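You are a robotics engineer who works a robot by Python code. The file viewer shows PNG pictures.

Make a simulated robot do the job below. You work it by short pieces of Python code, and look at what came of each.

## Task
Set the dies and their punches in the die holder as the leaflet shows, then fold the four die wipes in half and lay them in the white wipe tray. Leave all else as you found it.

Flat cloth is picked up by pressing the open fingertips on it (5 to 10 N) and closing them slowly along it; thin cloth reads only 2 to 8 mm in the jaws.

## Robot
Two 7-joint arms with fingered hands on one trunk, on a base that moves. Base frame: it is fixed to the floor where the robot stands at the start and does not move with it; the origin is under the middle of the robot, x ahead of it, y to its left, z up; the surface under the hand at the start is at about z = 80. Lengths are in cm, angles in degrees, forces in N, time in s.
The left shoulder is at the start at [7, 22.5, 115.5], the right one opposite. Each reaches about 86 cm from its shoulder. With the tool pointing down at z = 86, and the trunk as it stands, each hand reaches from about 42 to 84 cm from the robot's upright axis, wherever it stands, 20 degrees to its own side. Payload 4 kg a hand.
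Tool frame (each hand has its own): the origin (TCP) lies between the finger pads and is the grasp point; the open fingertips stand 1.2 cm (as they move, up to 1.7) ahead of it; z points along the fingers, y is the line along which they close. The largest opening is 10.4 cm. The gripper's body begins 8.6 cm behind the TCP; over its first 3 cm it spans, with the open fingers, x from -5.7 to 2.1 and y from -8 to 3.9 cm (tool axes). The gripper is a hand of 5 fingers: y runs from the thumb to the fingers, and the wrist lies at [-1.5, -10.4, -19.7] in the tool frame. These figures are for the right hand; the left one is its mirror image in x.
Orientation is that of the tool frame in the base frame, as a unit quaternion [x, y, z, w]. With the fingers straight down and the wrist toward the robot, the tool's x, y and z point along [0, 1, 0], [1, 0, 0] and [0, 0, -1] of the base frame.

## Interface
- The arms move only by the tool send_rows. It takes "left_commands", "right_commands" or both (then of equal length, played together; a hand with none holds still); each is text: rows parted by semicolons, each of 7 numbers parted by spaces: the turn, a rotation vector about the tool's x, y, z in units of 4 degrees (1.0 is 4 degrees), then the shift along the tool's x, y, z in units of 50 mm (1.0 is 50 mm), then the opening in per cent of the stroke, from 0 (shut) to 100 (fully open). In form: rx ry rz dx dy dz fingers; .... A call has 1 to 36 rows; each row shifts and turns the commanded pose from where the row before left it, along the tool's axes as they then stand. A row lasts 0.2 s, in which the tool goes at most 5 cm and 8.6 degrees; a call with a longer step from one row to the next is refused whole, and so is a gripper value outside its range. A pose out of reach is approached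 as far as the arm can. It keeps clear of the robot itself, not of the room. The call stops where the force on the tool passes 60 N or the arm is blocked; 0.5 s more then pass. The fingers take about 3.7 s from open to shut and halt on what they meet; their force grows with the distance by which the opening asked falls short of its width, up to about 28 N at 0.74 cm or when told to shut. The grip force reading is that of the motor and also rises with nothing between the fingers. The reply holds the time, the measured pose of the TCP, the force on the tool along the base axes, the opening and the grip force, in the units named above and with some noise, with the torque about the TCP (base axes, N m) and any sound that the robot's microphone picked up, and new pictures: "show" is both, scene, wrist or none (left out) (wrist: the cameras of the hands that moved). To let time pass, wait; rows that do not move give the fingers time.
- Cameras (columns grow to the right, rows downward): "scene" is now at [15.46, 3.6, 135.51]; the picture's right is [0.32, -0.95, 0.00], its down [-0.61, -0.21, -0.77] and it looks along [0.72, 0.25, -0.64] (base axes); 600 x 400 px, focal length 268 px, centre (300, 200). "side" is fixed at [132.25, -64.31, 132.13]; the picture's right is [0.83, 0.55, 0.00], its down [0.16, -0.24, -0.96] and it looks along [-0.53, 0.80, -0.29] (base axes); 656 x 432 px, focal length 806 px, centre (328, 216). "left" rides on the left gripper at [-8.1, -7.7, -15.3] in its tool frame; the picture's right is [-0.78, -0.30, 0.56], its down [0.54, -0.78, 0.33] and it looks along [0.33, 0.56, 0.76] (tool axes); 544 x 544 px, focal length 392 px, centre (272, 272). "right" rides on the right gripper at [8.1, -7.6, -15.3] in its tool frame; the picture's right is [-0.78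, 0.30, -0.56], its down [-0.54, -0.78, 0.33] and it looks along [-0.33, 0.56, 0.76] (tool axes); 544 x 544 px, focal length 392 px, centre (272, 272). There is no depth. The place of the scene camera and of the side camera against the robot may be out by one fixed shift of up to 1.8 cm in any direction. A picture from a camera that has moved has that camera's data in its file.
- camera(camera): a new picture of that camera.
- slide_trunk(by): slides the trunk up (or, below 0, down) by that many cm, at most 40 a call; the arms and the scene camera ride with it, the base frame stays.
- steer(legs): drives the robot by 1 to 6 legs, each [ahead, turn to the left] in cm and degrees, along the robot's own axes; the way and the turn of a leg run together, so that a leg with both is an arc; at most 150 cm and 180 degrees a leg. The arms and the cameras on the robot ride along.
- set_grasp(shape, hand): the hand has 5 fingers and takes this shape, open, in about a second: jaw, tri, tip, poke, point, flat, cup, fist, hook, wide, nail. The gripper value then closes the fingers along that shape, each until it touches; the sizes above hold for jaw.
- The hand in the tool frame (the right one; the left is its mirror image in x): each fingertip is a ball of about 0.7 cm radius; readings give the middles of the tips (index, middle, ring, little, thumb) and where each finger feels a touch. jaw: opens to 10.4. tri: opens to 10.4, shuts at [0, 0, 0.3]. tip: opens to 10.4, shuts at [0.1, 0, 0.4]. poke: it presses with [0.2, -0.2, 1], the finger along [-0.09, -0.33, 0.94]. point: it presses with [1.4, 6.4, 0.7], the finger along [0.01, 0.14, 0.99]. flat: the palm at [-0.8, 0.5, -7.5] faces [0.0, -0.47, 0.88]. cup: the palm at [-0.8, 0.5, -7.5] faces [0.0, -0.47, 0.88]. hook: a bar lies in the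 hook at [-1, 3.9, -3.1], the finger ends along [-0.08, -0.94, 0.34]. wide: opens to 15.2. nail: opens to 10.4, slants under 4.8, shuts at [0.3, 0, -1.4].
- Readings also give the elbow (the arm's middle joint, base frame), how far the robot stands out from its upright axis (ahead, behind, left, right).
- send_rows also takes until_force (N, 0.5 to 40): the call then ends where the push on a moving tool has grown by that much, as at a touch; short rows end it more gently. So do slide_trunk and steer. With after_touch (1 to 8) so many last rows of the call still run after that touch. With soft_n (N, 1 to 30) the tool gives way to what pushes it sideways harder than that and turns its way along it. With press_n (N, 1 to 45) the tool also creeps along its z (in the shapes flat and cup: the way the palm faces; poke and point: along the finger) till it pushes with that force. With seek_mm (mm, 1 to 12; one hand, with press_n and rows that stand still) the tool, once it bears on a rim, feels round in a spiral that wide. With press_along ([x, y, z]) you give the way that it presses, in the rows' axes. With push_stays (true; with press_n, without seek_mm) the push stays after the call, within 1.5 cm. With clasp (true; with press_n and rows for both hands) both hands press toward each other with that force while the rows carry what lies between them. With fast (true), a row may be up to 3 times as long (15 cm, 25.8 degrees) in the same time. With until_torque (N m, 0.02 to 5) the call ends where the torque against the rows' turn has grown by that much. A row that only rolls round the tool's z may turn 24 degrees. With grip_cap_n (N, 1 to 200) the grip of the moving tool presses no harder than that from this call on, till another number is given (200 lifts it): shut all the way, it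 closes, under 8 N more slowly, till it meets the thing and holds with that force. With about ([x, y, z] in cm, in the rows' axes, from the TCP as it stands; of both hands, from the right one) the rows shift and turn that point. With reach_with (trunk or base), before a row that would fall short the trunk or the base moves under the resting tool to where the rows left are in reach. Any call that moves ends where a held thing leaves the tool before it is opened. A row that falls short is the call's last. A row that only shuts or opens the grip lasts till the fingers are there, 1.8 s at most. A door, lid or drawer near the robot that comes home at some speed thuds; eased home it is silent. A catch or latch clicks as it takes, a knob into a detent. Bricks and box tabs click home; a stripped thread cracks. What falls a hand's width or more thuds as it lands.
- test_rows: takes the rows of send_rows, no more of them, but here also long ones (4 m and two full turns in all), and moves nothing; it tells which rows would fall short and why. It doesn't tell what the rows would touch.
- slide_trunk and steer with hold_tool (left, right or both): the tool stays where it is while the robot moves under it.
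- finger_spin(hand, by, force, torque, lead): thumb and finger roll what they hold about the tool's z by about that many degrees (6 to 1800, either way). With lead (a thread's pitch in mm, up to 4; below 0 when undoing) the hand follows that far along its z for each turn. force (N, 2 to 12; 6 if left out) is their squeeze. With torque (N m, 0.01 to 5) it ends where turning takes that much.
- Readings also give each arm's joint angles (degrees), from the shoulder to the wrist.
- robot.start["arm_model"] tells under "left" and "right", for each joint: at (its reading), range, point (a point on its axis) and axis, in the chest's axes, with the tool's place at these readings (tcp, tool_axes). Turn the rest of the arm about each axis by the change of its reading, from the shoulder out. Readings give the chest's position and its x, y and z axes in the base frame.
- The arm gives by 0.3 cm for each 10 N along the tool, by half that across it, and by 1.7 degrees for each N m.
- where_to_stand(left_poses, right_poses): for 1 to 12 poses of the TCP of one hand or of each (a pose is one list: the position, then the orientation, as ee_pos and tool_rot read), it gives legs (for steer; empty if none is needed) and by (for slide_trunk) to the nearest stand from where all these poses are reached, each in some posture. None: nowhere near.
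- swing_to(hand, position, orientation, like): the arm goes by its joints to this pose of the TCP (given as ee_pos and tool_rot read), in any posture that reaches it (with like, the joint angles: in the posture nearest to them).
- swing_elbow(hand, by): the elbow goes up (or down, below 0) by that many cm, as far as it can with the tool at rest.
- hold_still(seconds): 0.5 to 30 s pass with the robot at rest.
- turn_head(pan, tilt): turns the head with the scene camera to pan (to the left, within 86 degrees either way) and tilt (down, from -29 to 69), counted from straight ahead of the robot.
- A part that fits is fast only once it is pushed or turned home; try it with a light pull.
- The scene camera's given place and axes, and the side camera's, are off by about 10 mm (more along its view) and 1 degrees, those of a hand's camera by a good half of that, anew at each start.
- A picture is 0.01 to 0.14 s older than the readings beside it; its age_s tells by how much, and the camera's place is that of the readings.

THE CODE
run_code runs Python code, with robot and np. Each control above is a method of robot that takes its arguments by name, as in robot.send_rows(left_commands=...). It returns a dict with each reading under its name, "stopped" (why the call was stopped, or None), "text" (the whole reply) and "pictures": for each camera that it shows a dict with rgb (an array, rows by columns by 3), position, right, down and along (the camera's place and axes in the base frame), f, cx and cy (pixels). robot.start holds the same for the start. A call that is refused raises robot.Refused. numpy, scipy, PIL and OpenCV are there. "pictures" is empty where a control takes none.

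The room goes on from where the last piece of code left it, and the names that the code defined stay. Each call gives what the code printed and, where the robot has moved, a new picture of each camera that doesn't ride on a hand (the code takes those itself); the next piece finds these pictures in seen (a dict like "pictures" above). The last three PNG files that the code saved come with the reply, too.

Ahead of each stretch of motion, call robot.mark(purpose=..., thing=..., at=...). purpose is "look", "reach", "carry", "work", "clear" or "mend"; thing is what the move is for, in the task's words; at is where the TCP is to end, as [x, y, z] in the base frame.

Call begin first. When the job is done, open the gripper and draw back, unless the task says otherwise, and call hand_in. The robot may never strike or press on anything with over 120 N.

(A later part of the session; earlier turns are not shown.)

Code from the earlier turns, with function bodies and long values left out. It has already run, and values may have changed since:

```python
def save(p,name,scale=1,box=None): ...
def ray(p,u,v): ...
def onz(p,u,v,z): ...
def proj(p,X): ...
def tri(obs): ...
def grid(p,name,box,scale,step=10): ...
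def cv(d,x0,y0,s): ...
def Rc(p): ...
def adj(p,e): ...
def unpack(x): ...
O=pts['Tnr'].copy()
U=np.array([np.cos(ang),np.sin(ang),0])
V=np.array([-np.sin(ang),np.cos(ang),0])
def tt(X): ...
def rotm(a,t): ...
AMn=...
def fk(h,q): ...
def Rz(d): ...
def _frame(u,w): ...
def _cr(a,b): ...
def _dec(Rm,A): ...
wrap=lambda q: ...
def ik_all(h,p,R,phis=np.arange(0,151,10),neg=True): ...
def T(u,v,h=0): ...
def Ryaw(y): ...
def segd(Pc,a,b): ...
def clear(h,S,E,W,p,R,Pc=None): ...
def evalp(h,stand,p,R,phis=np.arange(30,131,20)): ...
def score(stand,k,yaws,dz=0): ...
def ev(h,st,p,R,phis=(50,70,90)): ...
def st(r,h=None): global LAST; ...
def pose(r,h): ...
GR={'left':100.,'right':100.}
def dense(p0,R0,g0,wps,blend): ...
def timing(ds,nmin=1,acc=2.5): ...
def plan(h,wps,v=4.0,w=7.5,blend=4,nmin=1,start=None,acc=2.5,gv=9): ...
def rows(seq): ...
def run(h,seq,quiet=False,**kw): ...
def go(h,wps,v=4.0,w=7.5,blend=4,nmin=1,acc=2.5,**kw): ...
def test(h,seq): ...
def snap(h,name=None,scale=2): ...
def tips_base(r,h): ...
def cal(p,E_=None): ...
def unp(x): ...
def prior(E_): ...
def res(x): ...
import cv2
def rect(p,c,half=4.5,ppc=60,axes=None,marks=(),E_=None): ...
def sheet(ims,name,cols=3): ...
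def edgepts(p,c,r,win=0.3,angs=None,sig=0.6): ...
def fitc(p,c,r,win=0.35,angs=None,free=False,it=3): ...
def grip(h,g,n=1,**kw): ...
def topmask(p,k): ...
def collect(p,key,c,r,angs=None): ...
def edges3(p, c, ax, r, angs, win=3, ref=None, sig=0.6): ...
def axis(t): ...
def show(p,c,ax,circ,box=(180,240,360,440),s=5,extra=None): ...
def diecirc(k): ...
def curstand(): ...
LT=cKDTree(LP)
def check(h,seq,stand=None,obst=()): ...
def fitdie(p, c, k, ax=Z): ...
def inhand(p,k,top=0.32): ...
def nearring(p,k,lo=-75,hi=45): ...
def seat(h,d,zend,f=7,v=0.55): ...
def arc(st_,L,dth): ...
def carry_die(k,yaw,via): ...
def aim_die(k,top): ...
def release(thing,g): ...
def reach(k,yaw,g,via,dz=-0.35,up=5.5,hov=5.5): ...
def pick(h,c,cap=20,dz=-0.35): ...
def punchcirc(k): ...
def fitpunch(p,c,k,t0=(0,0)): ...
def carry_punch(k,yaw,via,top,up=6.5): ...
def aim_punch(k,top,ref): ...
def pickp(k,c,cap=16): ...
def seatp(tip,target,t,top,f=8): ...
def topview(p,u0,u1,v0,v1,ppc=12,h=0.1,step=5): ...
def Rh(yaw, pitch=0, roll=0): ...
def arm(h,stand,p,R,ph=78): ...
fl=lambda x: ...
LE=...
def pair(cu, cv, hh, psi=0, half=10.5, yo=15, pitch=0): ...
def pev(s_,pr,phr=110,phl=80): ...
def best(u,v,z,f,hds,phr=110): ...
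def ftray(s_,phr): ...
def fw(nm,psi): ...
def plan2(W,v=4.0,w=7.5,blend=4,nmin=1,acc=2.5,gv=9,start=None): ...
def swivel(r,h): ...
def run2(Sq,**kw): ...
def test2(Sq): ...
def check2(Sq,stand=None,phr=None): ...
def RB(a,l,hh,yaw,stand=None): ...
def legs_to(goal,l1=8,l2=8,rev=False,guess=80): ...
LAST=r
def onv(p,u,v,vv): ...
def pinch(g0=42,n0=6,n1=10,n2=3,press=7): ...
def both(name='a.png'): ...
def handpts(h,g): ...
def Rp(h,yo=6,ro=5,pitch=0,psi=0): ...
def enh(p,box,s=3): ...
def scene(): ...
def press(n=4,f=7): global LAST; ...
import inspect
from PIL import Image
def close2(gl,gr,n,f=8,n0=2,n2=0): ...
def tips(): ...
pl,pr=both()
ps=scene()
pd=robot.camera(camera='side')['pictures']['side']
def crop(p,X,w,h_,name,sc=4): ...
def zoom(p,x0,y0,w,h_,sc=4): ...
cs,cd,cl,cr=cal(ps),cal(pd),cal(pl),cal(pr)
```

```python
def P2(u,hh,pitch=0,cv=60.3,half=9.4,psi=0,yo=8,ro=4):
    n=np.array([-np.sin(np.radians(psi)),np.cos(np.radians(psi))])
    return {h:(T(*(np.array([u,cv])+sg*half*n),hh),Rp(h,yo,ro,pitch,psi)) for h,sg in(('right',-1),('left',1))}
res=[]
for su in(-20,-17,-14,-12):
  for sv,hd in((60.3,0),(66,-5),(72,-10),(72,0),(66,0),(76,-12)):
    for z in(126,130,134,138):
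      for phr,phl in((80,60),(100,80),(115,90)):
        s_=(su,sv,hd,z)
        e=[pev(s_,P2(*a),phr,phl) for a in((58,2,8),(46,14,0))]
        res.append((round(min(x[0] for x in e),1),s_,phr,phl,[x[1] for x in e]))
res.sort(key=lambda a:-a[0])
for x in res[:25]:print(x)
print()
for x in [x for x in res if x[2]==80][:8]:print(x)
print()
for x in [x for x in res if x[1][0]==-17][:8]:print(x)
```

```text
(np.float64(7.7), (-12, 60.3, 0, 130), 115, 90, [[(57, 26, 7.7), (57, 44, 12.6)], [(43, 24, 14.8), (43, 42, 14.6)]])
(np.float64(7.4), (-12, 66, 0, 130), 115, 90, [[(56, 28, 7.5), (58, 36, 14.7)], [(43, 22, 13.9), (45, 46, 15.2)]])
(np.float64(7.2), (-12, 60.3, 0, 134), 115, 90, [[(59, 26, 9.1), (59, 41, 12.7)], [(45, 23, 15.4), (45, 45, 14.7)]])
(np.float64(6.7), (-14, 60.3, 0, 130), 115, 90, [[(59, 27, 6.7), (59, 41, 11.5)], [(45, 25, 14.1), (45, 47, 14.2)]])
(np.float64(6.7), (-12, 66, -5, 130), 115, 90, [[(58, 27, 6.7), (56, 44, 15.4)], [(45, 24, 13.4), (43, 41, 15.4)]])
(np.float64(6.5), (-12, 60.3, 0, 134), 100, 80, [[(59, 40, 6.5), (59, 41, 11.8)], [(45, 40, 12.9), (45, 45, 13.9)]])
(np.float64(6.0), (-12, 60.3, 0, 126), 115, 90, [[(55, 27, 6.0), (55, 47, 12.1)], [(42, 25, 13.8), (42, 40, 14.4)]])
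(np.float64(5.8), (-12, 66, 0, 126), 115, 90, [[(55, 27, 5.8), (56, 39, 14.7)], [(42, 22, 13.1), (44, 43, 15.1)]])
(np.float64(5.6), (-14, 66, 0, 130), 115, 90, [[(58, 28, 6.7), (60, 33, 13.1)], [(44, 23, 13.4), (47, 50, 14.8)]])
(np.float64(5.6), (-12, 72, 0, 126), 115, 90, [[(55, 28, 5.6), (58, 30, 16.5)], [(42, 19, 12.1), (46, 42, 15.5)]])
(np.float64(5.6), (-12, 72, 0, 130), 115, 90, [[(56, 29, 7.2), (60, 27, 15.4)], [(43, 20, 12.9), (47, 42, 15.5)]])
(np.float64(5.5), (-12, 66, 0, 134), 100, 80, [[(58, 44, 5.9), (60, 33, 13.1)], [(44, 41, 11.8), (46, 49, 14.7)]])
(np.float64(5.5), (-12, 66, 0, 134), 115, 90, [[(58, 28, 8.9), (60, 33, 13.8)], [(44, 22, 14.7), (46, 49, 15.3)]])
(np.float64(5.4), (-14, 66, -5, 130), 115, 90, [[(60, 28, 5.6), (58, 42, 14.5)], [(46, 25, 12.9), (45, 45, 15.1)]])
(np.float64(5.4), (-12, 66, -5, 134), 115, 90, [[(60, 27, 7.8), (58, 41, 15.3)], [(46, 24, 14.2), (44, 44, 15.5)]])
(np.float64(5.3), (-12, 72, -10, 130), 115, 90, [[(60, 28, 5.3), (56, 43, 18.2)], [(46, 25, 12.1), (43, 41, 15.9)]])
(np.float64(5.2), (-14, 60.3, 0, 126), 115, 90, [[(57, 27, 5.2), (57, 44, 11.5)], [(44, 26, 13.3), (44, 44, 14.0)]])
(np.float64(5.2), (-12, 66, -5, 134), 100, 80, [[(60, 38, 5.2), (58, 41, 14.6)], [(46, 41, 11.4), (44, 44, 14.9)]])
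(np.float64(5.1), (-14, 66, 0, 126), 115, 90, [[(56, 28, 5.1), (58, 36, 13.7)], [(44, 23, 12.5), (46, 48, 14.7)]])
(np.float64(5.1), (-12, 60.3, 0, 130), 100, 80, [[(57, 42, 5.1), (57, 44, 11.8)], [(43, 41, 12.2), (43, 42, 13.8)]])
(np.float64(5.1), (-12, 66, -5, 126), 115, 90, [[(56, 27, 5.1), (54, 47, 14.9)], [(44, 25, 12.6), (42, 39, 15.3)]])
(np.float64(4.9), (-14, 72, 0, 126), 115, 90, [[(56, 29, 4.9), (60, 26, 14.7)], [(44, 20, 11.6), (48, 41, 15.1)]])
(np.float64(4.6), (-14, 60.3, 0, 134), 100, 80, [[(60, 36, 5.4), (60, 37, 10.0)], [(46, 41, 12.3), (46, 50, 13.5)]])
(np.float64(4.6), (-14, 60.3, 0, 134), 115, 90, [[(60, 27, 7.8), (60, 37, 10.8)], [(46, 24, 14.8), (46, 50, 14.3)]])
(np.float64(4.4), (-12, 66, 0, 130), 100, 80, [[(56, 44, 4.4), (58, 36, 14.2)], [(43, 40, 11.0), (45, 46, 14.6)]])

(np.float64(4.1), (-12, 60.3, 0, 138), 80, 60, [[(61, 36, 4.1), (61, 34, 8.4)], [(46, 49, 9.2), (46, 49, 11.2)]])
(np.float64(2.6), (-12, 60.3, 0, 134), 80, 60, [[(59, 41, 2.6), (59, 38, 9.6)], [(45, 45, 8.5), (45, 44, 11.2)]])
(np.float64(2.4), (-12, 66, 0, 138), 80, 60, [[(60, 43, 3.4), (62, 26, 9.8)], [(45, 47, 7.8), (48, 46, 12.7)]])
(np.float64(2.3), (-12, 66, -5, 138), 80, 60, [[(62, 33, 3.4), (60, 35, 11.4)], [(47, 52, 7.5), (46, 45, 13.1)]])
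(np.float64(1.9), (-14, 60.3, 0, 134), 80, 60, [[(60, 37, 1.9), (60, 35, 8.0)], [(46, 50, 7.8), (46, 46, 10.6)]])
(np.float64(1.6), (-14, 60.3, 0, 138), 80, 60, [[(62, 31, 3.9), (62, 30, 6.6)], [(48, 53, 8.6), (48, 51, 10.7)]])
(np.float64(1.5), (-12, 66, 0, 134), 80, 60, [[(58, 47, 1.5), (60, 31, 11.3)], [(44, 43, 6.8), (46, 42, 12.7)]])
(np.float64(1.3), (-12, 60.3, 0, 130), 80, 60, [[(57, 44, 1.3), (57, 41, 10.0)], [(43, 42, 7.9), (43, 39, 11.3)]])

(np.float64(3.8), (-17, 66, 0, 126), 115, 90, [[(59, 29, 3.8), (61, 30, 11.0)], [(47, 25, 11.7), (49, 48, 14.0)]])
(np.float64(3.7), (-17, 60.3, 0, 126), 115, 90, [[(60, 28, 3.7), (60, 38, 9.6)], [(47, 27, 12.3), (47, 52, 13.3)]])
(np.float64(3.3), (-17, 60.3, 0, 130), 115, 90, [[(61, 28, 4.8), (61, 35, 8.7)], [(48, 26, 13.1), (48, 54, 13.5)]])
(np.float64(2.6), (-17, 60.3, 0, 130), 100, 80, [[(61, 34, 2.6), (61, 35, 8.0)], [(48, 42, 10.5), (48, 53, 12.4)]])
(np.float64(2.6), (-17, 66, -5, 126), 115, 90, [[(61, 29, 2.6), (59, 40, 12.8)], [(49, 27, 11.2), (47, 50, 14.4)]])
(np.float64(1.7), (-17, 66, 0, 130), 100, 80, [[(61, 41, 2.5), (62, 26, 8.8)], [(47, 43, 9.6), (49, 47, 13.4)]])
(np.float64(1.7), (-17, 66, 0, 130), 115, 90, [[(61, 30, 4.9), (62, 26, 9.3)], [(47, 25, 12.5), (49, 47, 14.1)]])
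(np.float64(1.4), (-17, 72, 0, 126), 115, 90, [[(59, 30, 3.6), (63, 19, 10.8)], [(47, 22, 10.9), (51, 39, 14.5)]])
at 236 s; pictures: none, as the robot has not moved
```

```python
def ride(s0,s1,X):
    C0=T(s0[0],s0[1]);C1=T(s1[0],s1[1]);return C1+Rz(s1[2]-s0[2])@(X-C0)+np.array([0,0,s1[3]-s0[3]])
def drivecheck(legs,s0=None,r=None):
    r=r or LAST;s0=s0 or curstand();s_=s0;out={'left':[],'right':[]}
    for L,dth in legs:
        for t in np.linspace(0.001,1,15):
            s1=arc(s_,L*t,dth*t)
            for h in out:
                p,R=pose(r,h);p1=ride(s0,s1,p);R1=Rz(s1[2]-s0[2])@R
                C=np.array(r['chest position']);Q=np.array(r['chest axes']).T;m=AMn[h]
                S=ride(s0,s1,C+Q@m['pt'][1]);W=p1+R1@(m['R'].T@(m['pt'][5]-m['tcp']));E_=ride(s0,s1,np.array(r[h+'_elbow']))
                c=min(segd(LE,S,E_)-5.2,segd(LE,E_,(E_+W)/2)-4.8,segd(LE,(E_+W)/2,W)-4.2)
                H=handpts(h,max(GR[h],10));X=H[:,:3]@R1.T+p1;hl=(LT.query(X)[0]-H[:,3]).min()
                out[h].append((c,hl,max(tt(x)[0] for x in X[::5]),tt(p1)))
        s_=arc(s_,L,dth)
    print('end stand',np.round(s_,1))
    for h,o in out.items(): print(h,'arm',round(min(x[0] for x in o),1),'hand',round(min(x[1] for x in o),1),'max u',round(max(x[2] for x in o),1),'end',o[-1][3])
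    return s_
for legs in([[25.5,-18]],[[26,-23]],[[13,-30],[13,17]],[[13,-36],[13.5,23]]):
    s_=drivecheck(legs)
    for phr in(85,100,115):
        print('   ',phr,[pev(s_,P2(*a),phr,70) for a in((59,2.5,8),(46,17,0))])
```

```text
end stand [-13.4  72.2  -5.1 130. ]
left arm 25.7 hand 20.4 max u 53.4 end [50.55 88.84 22.01]
right arm 6.4 hand 5.8 max u 48.4 end [44.79 70.96 21.95]
    85 [(np.float64(0.08225107552417121), [(60, 44, 0.1), (60, 31, 14.8)]), (np.float64(7.038392130879806), [(45, 47, 7.0), (46, 36, 15.7)])]
    100 [(np.float64(2.9863266838117033), [(60, 44, 3.0), (60, 31, 14.8)]), (np.float64(11.119588178004363), [(45, 43, 11.1), (46, 36, 15.7)])]
    115 [(np.float64(5.149990999342037), [(60, 29, 5.7), (60, 31, 14.8)]), (np.float64(7.747538870703219), [(45, 23, 14.1), (46, 36, 15.7)])]
end stand [-13.   71.1 -10.1 130. ]
left arm 22.3 hand 19.0 max u 54.9 end [52.24 82.1  22.01]
right arm 6.4 hand 5.4 max u 48.6 end [44.94 64.79 21.95]
    85 [(np.float64(0.10189635292858856), [(61, 34, 0.1), (57, 42, 16.0)]), (np.float64(7.086956633249698), [(47, 50, 7.1), (43, 34, 16.0)])]
    100 [(np.float64(2.4958606002016923), [(61, 34, 2.5), (57, 42, 16.0)]), (np.float64(11.032685465407216), [(47, 43, 11.0), (43, 34, 16.0)])]
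    115 [(np.float64(3.096157157241823), [(61, 28, 4.7), (57, 42, 16.0)]), (np.float64(8.580024480014648), [(47, 26, 14.0), (43, 34, 16.0)])]
end stand [-13.1  68.   -0.1 130. ]
left arm 15.0 hand 12.6 max u 52.2 end [49.17 90.22 22.01]
right arm 6.4 hand 3.2 max u 48.6 end [44.99 71.9  21.95]
    85 [(np.float64(0.7468373743429257), [(58, 50, 0.7), (60, 30, 12.9)]), (np.float64(8.139030851198346), [(43, 41, 8.1), (46, 39, 15.0)])]
    100 [(np.float64(4.065679779758432), [(58, 45, 4.1), (60, 30, 12.9)]), (np.float64(12.083330460796631), [(43, 41, 12.1), (46, 39, 15.0)])]
    115 [(np.float64(4.994230658817685), [(58, 29, 7.1), (60, 30, 12.9)]), (np.float64(7.277352908882189), [(43, 22, 15.1), (46, 39, 15.0)])]
end stand [-12.9  66.6  -0.1 130. ]
left arm 11.3 hand 11.7 max u 52.4 end [49.39 88.79 22.01]
right arm 6.4 hand 2.7 max u 48.8 end [45.21 70.48 21.95]
    85 [(np.float64(0.9426211604861985), [(58, 49, 0.9), (60, 32, 12.6)]), (np.float64(8.56356763567889), [(43, 40, 8.6), (45, 39, 14.9)])]
    100 [(np.float64(4.254859159102396), [(58, 45, 4.3), (60, 32, 12.6)]), (np.float64(12.394753383891217), [(43, 40, 12.4), (45, 39, 14.9)])]
    115 [(np.float64(5.8495374886484655), [(58, 28, 7.2), (60, 32, 12.6)]), (np.float64(7.462445744834402), [(43, 22, 15.4), (45, 39, 14.9)])]
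at 236 s; pictures: none, as the robot has not moved
```

```python
robot.mark(purpose='carry',thing='orange die wipe',at=[float(x) for x in T(59,50.9,3)])
r=robot.swing_elbow(hand='right',by=12);st(r,'right');print(swivel(r,'right'),r['text'].split('time_s')[0])
drivecheck([[25.5,-18]])
r=robot.steer(legs=[[25.5,-18]]);st(r);print(r['text'].split('time_s')[0]);print(curstand(),swivel(r,'right'),swivel(r,'left'))
pl,pr=both()
```

```text
t 237.2 stop None base [-16.86, 45.7, 35.3] chest [-17.19, 45.84, 130.15]
  right [27.9, 82.77, 107.06] T [17.   87.27 21.97] [0.496, 0.868, 0.021, -0.024] F [0.4, 0.8, -3.0] w 0.42 g 28.0 
    q [99.3, 10.7, -107.8, 92.1, 59.2, -70.5, 97.4] elbT [ 5.66 53.14 49.81]
(108, 15.1) 
end stand [-13.5  72.2  -5.1 130.2]
left arm 25.7 hand 20.4 max u 53.4 end [50.57 88.83 21.98]
right arm 11.3 hand 5.8 max u 48.5 end [44.81 70.94 21.97]
t 239.7 stop None base [5.39, 57.01, 17.2] chest [5.2, 56.99, 130.15]
  left [58.12, 96.74, 107.09] T [50.27 88.59 22.  ] [0.727, 0.686, -0.02, 0.026] F [1.0, -1.7, -0.8] w 0.06 g 27.7 
    q [48.1, 36.6, -31.2, 93.3, 51.8, -79.8, 10.5] elbT [ 18.19 110.74  28.21]
  right [59.57, 78.01, 107.07] T [44.43 70.74 21.98] [0.626, 0.779, 0.024, -0.021] F [1.2, 0.4, -2.2] w 0.42 g 28.1 
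    q [99.2, 10.8, -107.6, 92.1, 59.1, -70.6, 97.3] elbT [23.04 41.82 49.71]

(np.float64(-13.84511665415475), np.float64(72.16026335052433), np.float64(-5.239558020396608), 130.15) (108, 16.7) (47, 25.8)
pic 91
pic 92
at 240 s; pictures: scene, side, a.png
```

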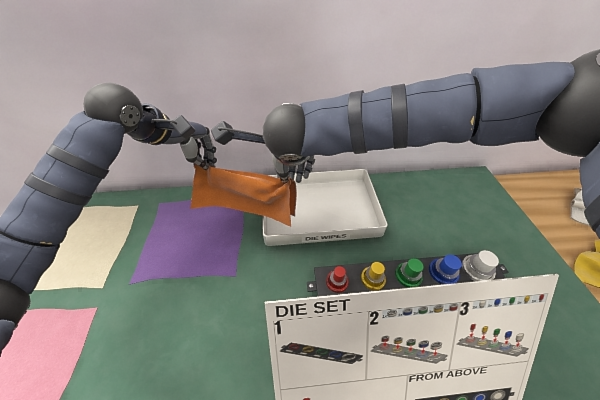

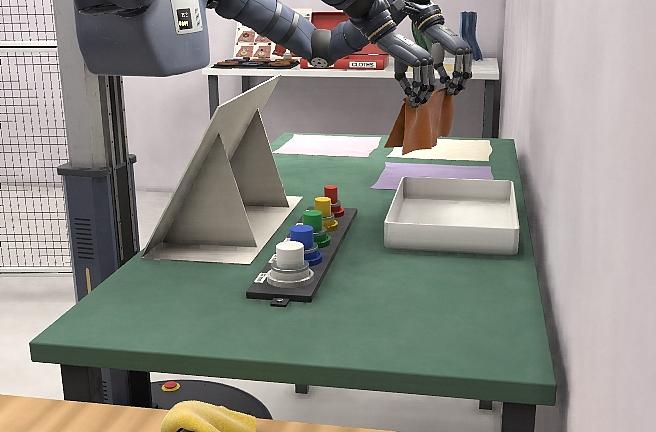

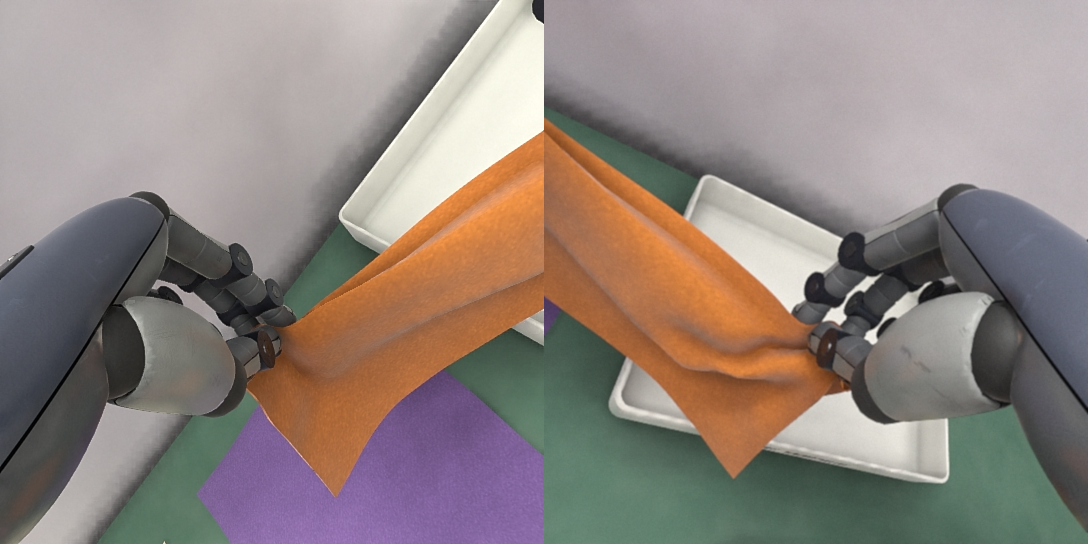

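```python
ps=scene();cs,cl,cr=cal(ps),cal(pl),cal(pr)
zr=85.09+5.15
for nm,c,px in[('FL r',cr,(160,173)),('NL r',cr,(64,410)),('NR r',cr,(405,484)),('FL l',cl,(337,216)),('FR s',cs,(366.5,168.5)),('NR s',cs,(387.5,226.5)),('NL s',cs,(262,236))]:
    print(nm,tt(onz(c,*px,zr)))
sheet([topview(ps,35,70,38,85,14,h=5.15),topview(pr,35,70,38,85,14,h=5.15)],'b.png',2)
```

```text
FL r [63.88 77.66  5.15]
NL r [41.2  77.74  5.15]
NR r [41.46 44.9   5.15]
FL l [64.3  77.05  5.15]
FR s [64.58 44.23  5.15]
NR s [41.81 44.55  5.15]
NL s [41.91 77.4   5.15]
at 241 s; pictures: b.png
```

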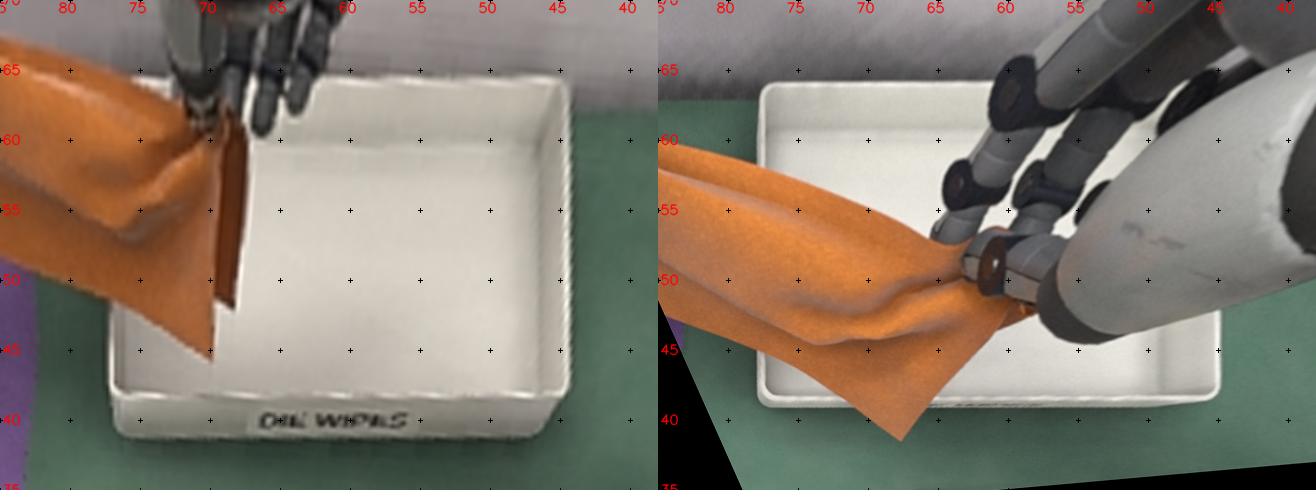

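```python
TR=dict(u0=41.5,u1=64.2,v0=44.6,v1=77.4,h=5.15)
def traypts():
    P=[]
    for hh in np.arange(0.5,TR['h']+.01,0.58):
        for u in np.arange(TR['u0']+.25,TR['u1'],0.4): P+=[T(u,TR['v0']+.25,hh),T(u,TR['v1']-.25,hh)]
        for v in np.arange(TR['v0']+.25,TR['v1'],0.4): P+=[T(TR['u0']+.25,v,hh),T(TR['u1']-.25,v,hh)]
    return np.array(P)
from scipy.spatial import cKDTree
TT=cKDTree(traypts())
def traycheck(Sq):
    for h,seq in Sq.items():
        o=[]
        for i,(p,R,g) in enumerate(seq):
            H=handpts(h,max(g,5));X=H[:,:3]@R.T+p
            o.append((round(float((TT.query(X)[0]-H[:,3]-0.25).min()),1),i))
        print(h,'tray clear',min(o))
def WP(lst,**kw):
    # lst: (u,h,pitch,grip[,cv[,psi[,half]]])
    W={'left':[],'right':[]}
    for x in lst:
        k=dict(kw)
        if len(x)>4:k['cv']=x[4]
        if len(x)>5:k['psi']=x[5]
        if len(x)>6:k['half']=x[6]
        P=P2(x[0],x[1],x[2],**k)
        for h in W: W[h].append((P[h][0],P[h][1],x[3]))
    return W
print(np.linalg.norm(pose(LAST,'left')[0]-pose(LAST,'right')[0]))
W=WP([(46.8,20,0,0,68,-6),(46.5,17.5,0,0),(49,11.3,2,0)],cv=60.7,half=9.37)
Sq=plan2(W,v=2.2,blend=3);check2(Sq);traycheck(Sq);test2(Sq)
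S2=plan2(WP([(57,3.8,6,0),(58.8,3.1,6,0),(58.8,3.1,6,45)],cv=60.7,half=9.37),v=1.5,start={h:Sq[h][-1][:2] for h in Sq});check2(S2);traycheck(S2)
```

```text
18.786053337516098
left phi 47 reach max 49.5 margin 29 arm clear 12.6 hand clear (16.8, 12)
right phi 108 reach max 49.4 margin 33 arm clear 9.7 hand clear (16.8, 12)
hand-hand 0.6 rows 15
left tray clear (6.4, 15)
right tray clear (6.1, 15)
every row is in reach
left phi 47 reach max 60.0 margin 28 arm clear 12.6 hand clear (16.9, 0)
right phi 108 reach max 60.5 margin 33 arm clear 4.9 hand clear (16.9, 0)
hand-hand 0.8 rows 16
left tray clear (0.6, 16)
right tray clear (0.6, 16)
at 241 s; pictures: scene, side
```

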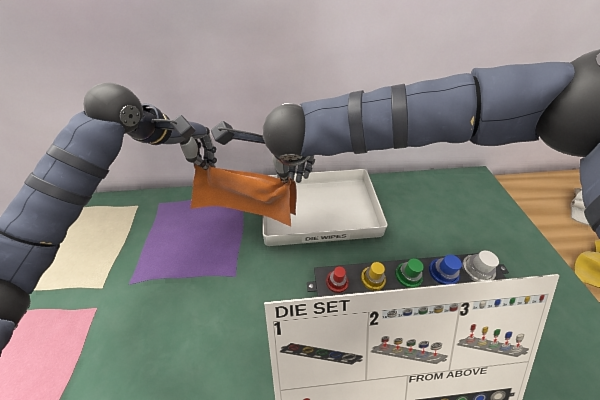

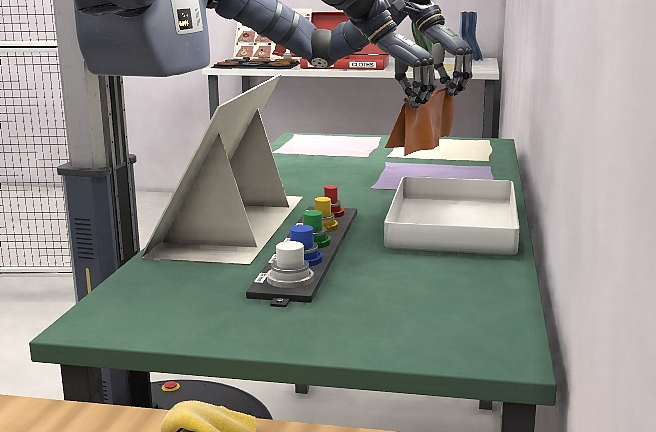

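```python
run2(Sq);tips();pl,pr=both()
```

```text
t 244.7 stop None base [5.38, 57.01, 17.2] chest [5.26, 56.96, 130.2]
  left [64.13, 79.08, 96.39] T [49.05 69.98 11.3 ] [0.612, 0.79, -0.002, 0.039] F [1.1, -2.1, 1.2] w 0.06 g 28.0 
    q [43.9, 12.7, -47.9, 86.1, 15.3, -76.5, 45.3] elbT [19.11 97.58 22.61]
  right [71.29, 61.83, 96.39] T [49.05 51.3  11.3 ] [0.495, 0.868, 0.033, -0.017] F [1.2, 0.1, -2.1] w 0.42 g 28.2 
    q [88.8, 36.1, -114.6, 86.2, 54.7, -35.5, 62.5] elbT [17.06 28.71 43.71]
    left rows 15 err [ 0.08 -0.06  0.  ] [ 0.01 -0.02  0.01] swivel,clear (41, 11.7)
    right rows 15 err [ 0.06 -0.01  0.  ] [-0.21  0.13  0.01] swivel,clear (109, 10.0)
left [array([49.92, 69.05, 10.9 ]), array([50.42, 70.83, 10.65]), array([49.78, 72.63, 11.19]), array([49.98, 74.15, 12.17]), array([49.2 , 69.99, 11.32])]
right [array([49.6 , 52.68, 11.16]), array([50.04, 50.52, 11.1 ]), array([49.88, 48.71, 11.18]), array([50.18, 47.16, 12.23]), array([49.13, 51.52, 11.46])]
pic 93
pic 94
at 245 s; pictures: scene, side, a.png
```

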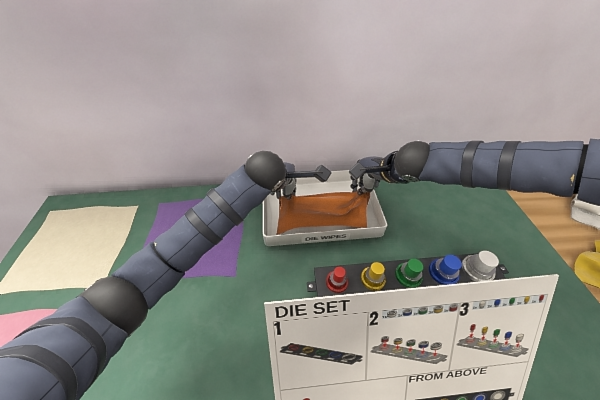

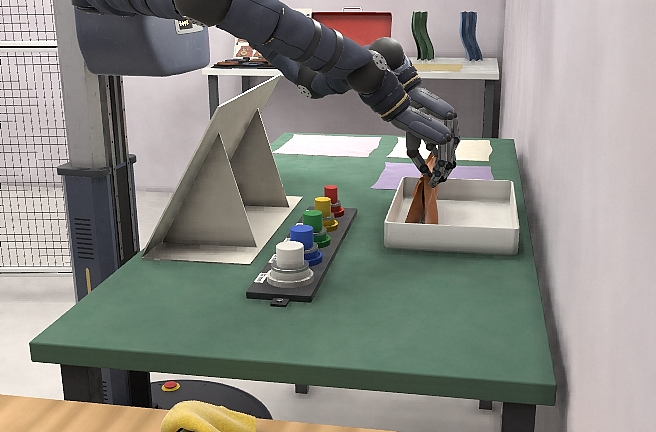

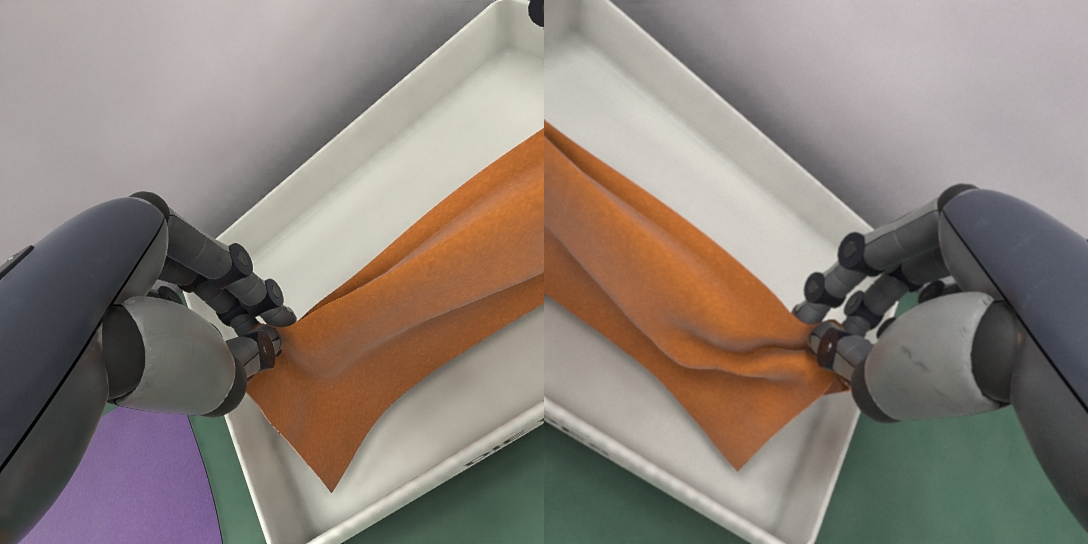

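```python
Sq=plan2(WP([(53.5,7.6,4,0),(57,4.0,6,0),(58.3,3.0,6,0)],cv=60.8,half=9.37),v=1.5,blend=2);check2(Sq);traycheck(Sq)
run2(Sq);tips();pl,pr=both()
```

```text
left phi 41 reach max 59.5 margin 27 arm clear 11.7 hand clear (16.9, 0)
right phi 109 reach max 60.0 margin 32 arm clear 5.1 hand clear (17.0, 0)
hand-hand 0.7 rows 11
left tray clear (1.7, 9)
right tray clear (1.3, 9)
t 247.9 stop None base [5.38, 57.01, 17.2] chest [5.26, 56.97, 130.22]
  left [72.55, 82.84, 88.02] T [58.27 70.23  2.93] [0.613, 0.788, 0.026, 0.054] F [-0.5, -2.6, -0.6] w 0.06 g 28.2 
    q [49.5, 4.4, -49.5, 50.7, 14.0, -48.9, 40.1] elbT [21.13 92.52 24.71]
  right [79.8, 65.54, 88.15] T [58.34 51.47  3.06] [0.492, 0.868, 0.063, 0.005] F [-0.3, 0.3, -3.4] w 0.42 g 28.2 
    q [76.9, 18.1, -116.6, 48.3, 72.0, -18.3, 42.1] elbT [21.04 37.78 37.01]
    left rows 11 err [-0.05  0.04 -0.07] [-0.03  0.35 -0.09] swivel,clear (42, 12.5)
    right rows 11 err [0.02 0.05 0.06] [-0.01 -0.08  0.16] swivel,clear (114, 6.0)
left [array([59.16, 69.29,  2.59]), array([59.68, 71.08,  2.37]), array([59.01, 72.88,  2.87]), array([59.15, 74.4 ,  3.86]), array([58.42, 70.23,  2.96])]
right [array([58.89, 52.84,  2.96]), array([59.34, 50.69,  2.93]), array([59.17, 48.88,  3.  ]), array([59.4 , 47.33,  4.06]), array([58.4 , 51.68,  3.22])]
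pic 95
pic 96
at 248 s; pictures: scene, side, a.png
```

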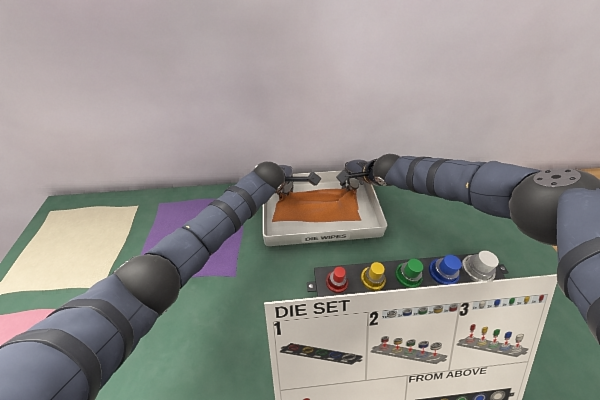

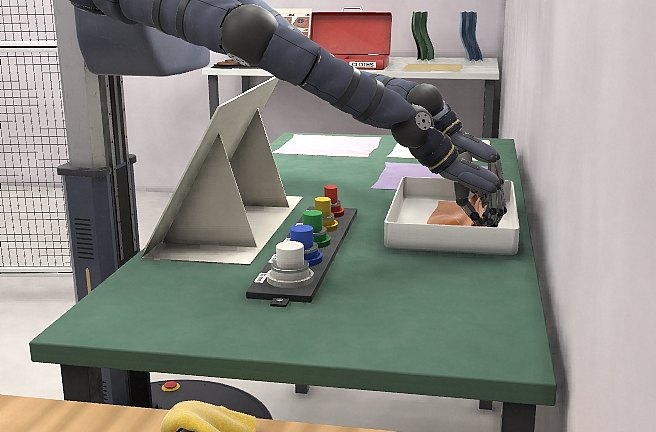

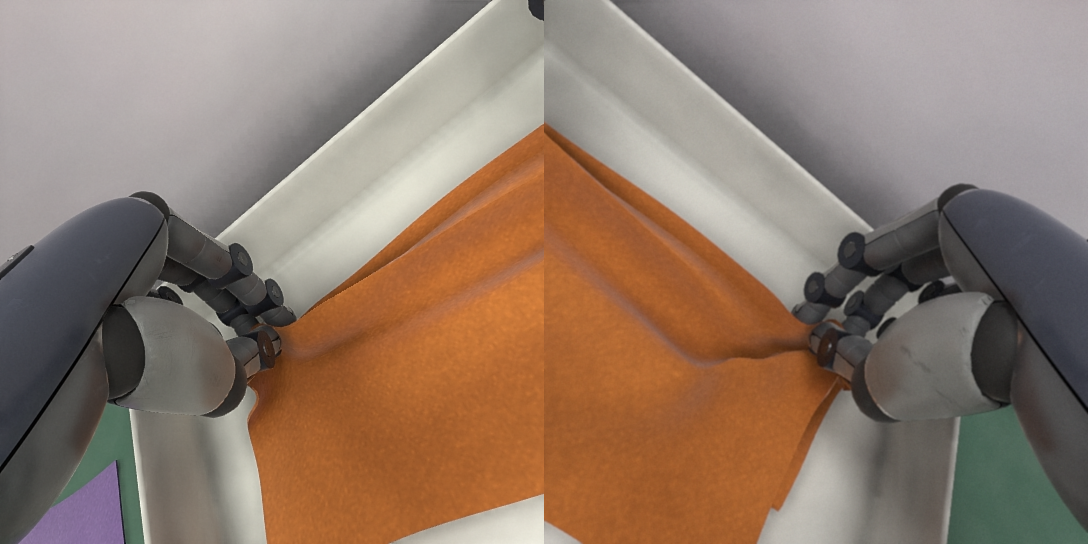

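```python
robot.mark(purpose='clear',thing='orange die wipe',at=[float(x) for x in T(58,51.4,9)])
Sq=plan2(WP([(59.0,3.3,6,26)],cv=60.8,half=9.37),v=1.5,gv=4.5);traycheck(Sq)
run2(Sq);tips();pl,pr=both()
```

```text
left tray clear (1.3, 9)
right tray clear (1.3, 9)
t 250.4 stop None base [5.38, 57.01, 17.2] chest [5.27, 56.97, 130.22]
  left [73.25, 83.11, 88.38] T [59.02 70.21  3.29] [0.613, 0.788, 0.03, 0.056] F [0.9, -1.4, -0.2] w 2.75 g 0.1 
    q [50.5, 3.7, -49.3, 48.8, 14.2, -47.9, 39.5] elbT [21.51 92.15 25.11]
  right [80.45, 65.73, 88.44] T [59.01 51.39  3.35] [0.496, 0.866, 0.063, 0.005] F [0.1, -0.3, -2.6] w 2.37 g 0.1 
    q [76.6, 17.1, -115.8, 45.9, 75.3, -18.7, 38.6] elbT [21.27 38.33 36.91]
    left rows 9 err [ 0.    0.04 -0.01] [ 0.19 -0.11 -0.07] swivel,clear (42, 12.5)
    right rows 9 err [ 0.02 -0.03  0.05] [ 0.01 -0.05 -0.35] swivel,clear (114, 6.0)
left [array([60.92, 69.28,  3.21]), array([61.18, 71.06,  3.05]), array([61.51, 72.57,  3.4 ]), array([61.8 , 74.18,  4.56]), array([57.03, 70.5 ,  2.77])]
right [array([60.98, 52.26,  3.25]), array([61.21, 50.59,  3.19]), array([61.52, 49.06,  3.43]), array([61.76, 47.32,  4.56]), array([56.99, 51.11,  2.78])]
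pic 97
pic 98
at 250 s; pictures: scene, side, a.png
```

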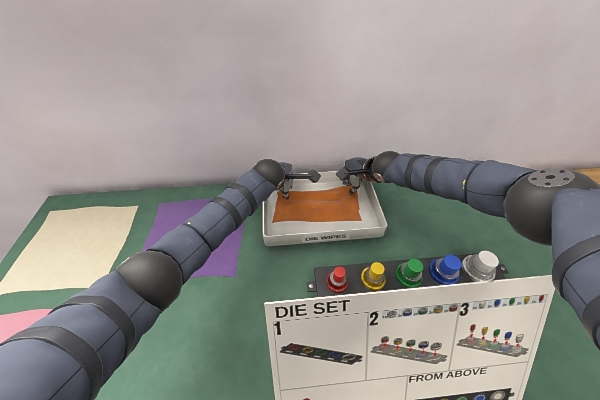

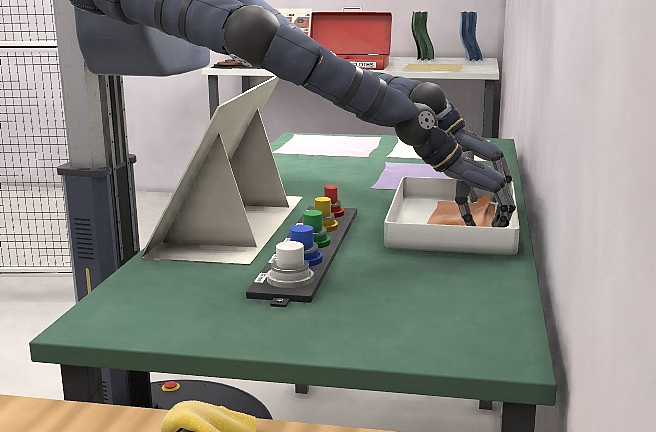

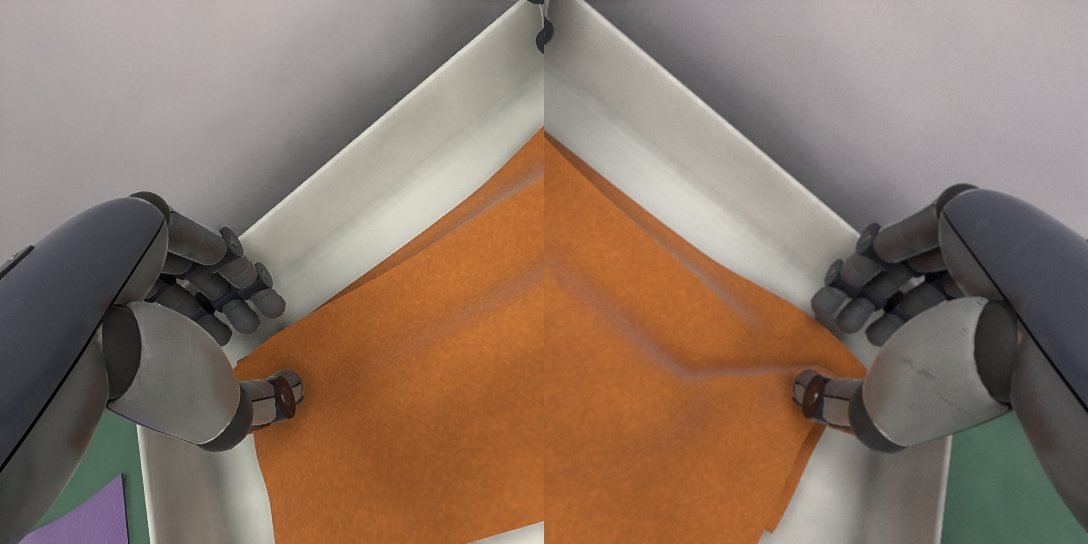

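```python
Sq=plan2(WP([(58.6,7.5,5,28),(54,15,1,55)],cv=60.8,half=9.6),v=2.0,gv=5.4,blend=2);traycheck(Sq);check2(Sq)
run2(Sq);pl,pr=both();ps=scene()
sheet([topview(pl,40,66,43,79,16,h=1.2),topview(pr,40,66,43,79,16,h=1.2),topview(ps,40,66,43,79,16,h=1.2)],'b.png',2)
pd=robot.camera(camera='side')['pictures']['side'];pd['cam']='side'
Image.fromarray(zoom(pd,375,160,160,100,7)).save('c.png')
```

```text
left tray clear (1.3, 0)
right tray clear (1.3, 0)
left phi 42 reach max 60.0 margin 27 arm clear 12.4 hand clear (22.9, 10)
right phi 114 reach max 60.5 margin 29 arm clear 6.0 hand clear (22.9, 10)
hand-hand 0.7 rows 10
t 252.8 stop None base [5.38, 57.01, 17.2] chest [5.27, 56.98, 130.15]
  left [68.55, 81.39, 100.09] T [54.02 70.42 15.  ] [0.611, 0.791, -0.008, 0.037] F [1.1, -0.5, -0.4] w 5.65 g 0.1 
    q [52.5, 10.6, -46.6, 75.8, 21.2, -75.2, 40.8] elbT [22.27 96.05 26.21]
  right [75.89, 63.58, 100.08] T [53.97 51.16 14.99] [0.494, 0.869, 0.031, -0.022] F [0.2, 0.9, -2.2] w 5.59 g 0.0 
    q [94.1, 29.9, -117.7, 74.2, 74.3, -32.6, 47.4] elbT [19.1  31.54 46.21]
    left rows 10 err [0.01 0.02 0.  ] [-0.01 -0.33  0.14] swivel,clear (42, 14.4)
    right rows 10 err [-0.01 -0.05 -0.01] [ 0.26 -0.19  0.19] swivel,clear (113, 13.9)
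pic 99
pic 100
at 253 s; pictures: scene, side, a.png, b.png, c.png
```

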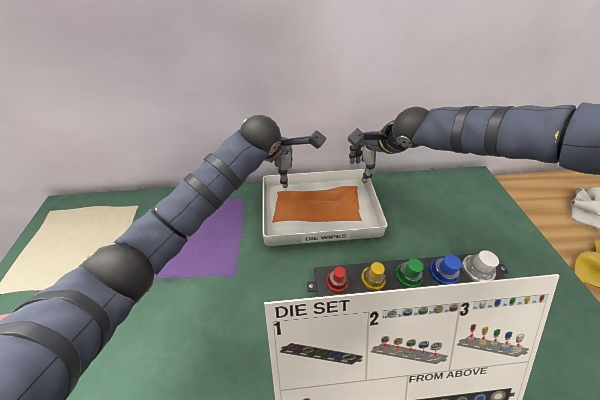

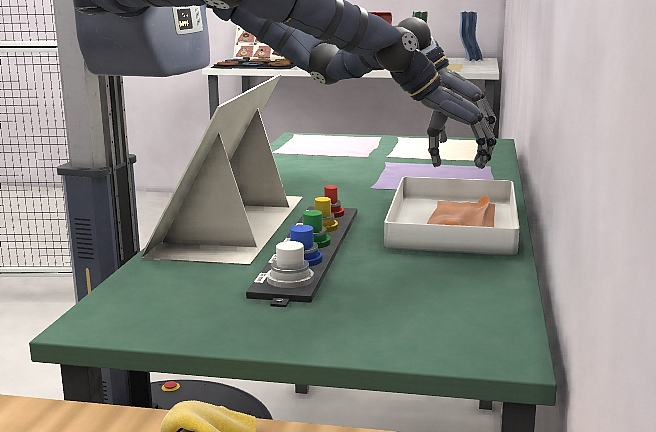

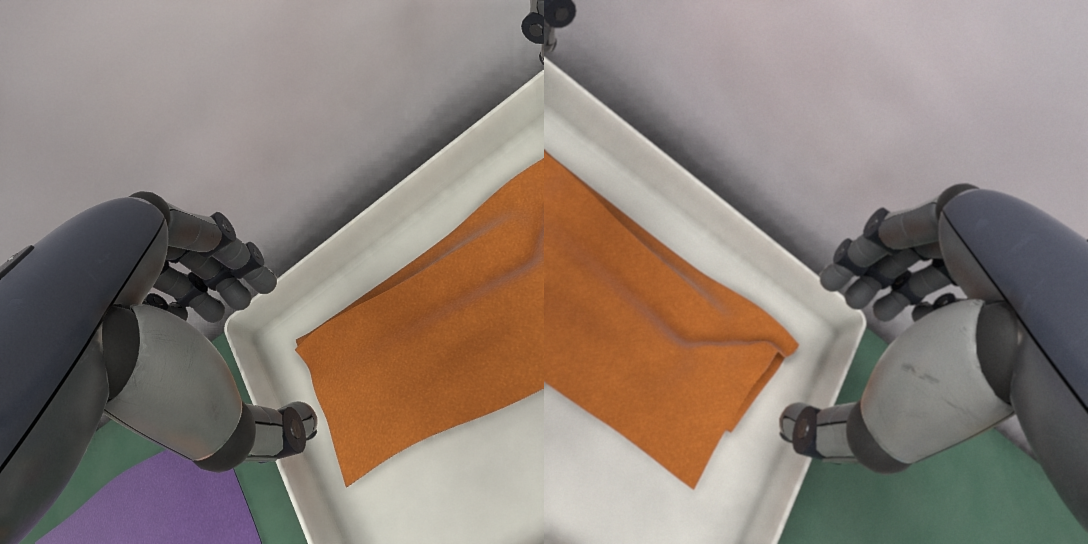

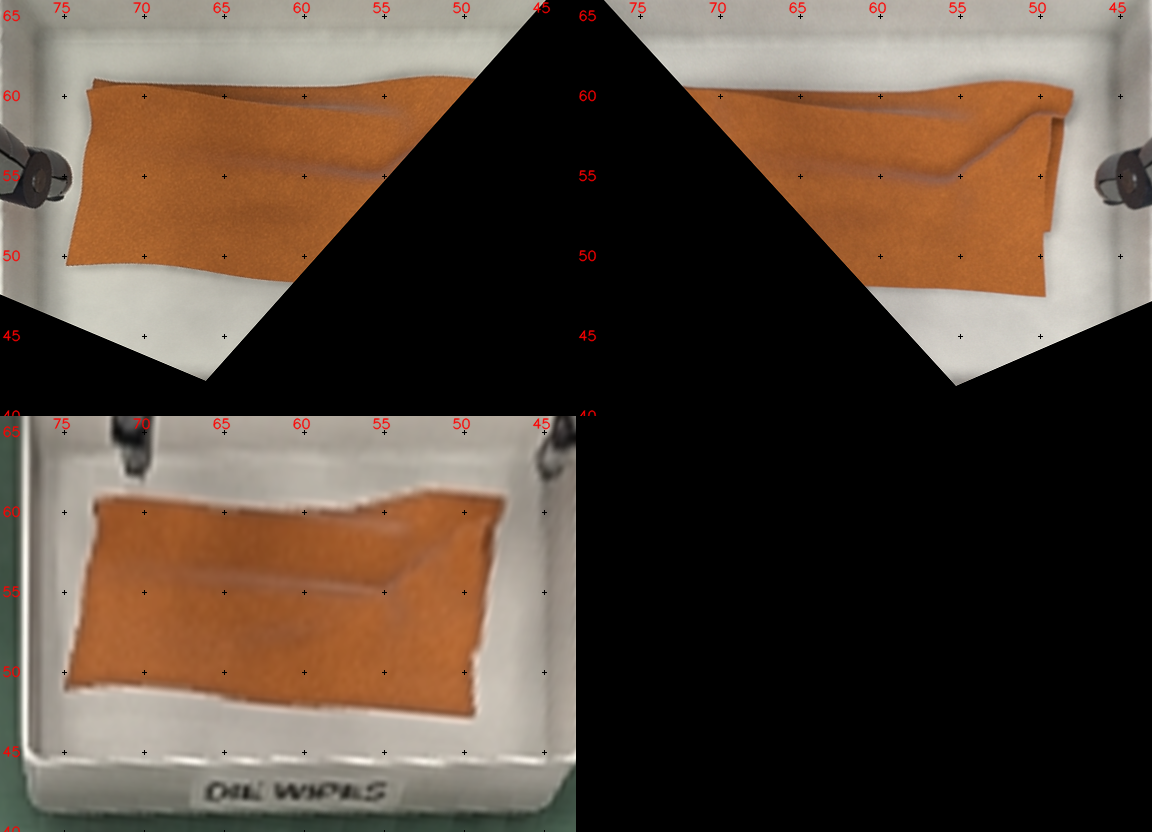

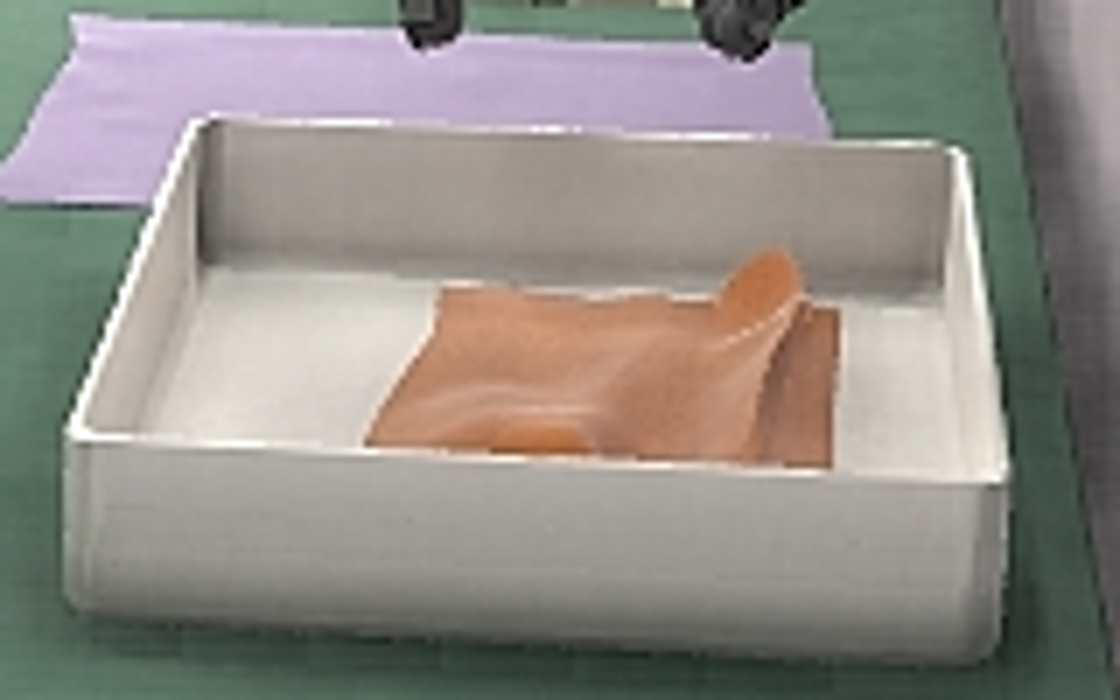

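```python
def rect(p,u0,u1,v0,v1,ppc,h):
    q=cal(p);us=u1-(np.arange(int((u1-u0)*ppc))+.5)/ppc;vs=v1-(np.arange(int((v1-v0)*ppc))+.5)/ppc
    X=O+np.array([0,0,h])+us[:,None,None]*U+vs[None,:,None]*V
    uv=proj(q,X)-0.5
    g=p['rgb'].astype(np.float32).mean(2)
    im=cv2.remap(g,uv[...,0].astype(np.float32),uv[...,1].astype(np.float32),cv2.INTER_CUBIC,borderValue=np.nan)
    return im
def sweep(pa,pb,u0,u1,v0,v1,hs,ppc=14,sig=7):
    S=[]
    for h in hs:
        a=rect(pa,u0,u1,v0,v1,ppc,h);b=rect(pb,u0,u1,v0,v1,ppc,h);m=np.isfinite(a)&np.isfinite(b)
        a=np.nan_to_num(a);b=np.nan_to_num(b);G=lambda x,s:cv2.GaussianBlur(x,(0,0),s)
        a=(G(a,0.8)-G(a,3))*m;b=(G(b,0.8)-G(b,3))*m
        S.append(G(a*b,sig)/np.sqrt(G(a*a,sig)*G(b*b,sig)+1e-4)*m)
    S=np.array(S);return np.array(hs)[S.argmax(0)],S.max(0)
H,C=sweep(pl,pr,44,64,46,76,np.arange(-0.5,5,0.2))
im=cv2.applyColorMap(np.clip((H+0.5)/5.5*255,0,255).astype(np.uint8),cv2.COLORMAP_JET)[...,::-1].copy();im[C<0.25]=0
Image.fromarray(im).resize((im.shape[1]*2,im.shape[0]*2),Image.NEAREST).save('a.png')
for v in (56,58,60,62,64,66):
    print(v,[round(float(H[int((64-u)*14),int((76-v)*14)]),1) for u in np.arange(46,63,1.0)])
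sheet([zoom(pl,270,310,130,190,5),zoom(pr,135,310,130,190,5)],'b.png',2)
```

```text
56 [-0.5, -0.5, -0.5, -0.5, -0.5, -0.5, -0.5, -0.5, 0.9, 1.9, 1.3, 4.5, -0.5, 0.9, 4.9, 3.7, 1.7]
58 [-0.5, -0.5, -0.5, -0.5, -0.5, -0.5, 0.7, 0.5, 4.9, 4.1, 0.3, -0.5, -0.5, -0.5, 4.9, 3.7, 2.3]
60 [-0.5, -0.5, -0.5, -0.5, 2.9, 0.3, 0.3, 0.3, 3.7, 4.1, 1.9, -0.5, 1.5, -0.5, 4.9, 3.3, 1.7]
62 [-0.5, -0.5, -0.5, -0.5, 2.9, -0.3, 3.1, 1.3, 4.9, 4.9, 4.1, 1.3, -0.5, -0.5, 4.9, 3.7, 1.7]
64 [-0.5, -0.5, -0.5, -0.5, -0.5, -0.5, 0.9, 4.9, 4.3, -0.1, 0.3, 0.9, 0.7, 0.1, 4.9, 4.1, 1.9]
66 [-0.5, -0.5, -0.5, -0.5, -0.5, -0.5, -0.5, -0.5, 3.9, 1.1, 3.7, 3.7, 0.3, -0.1, -0.1, 3.9, 1.7]
at 253 s; pictures: a.png, b.png
```

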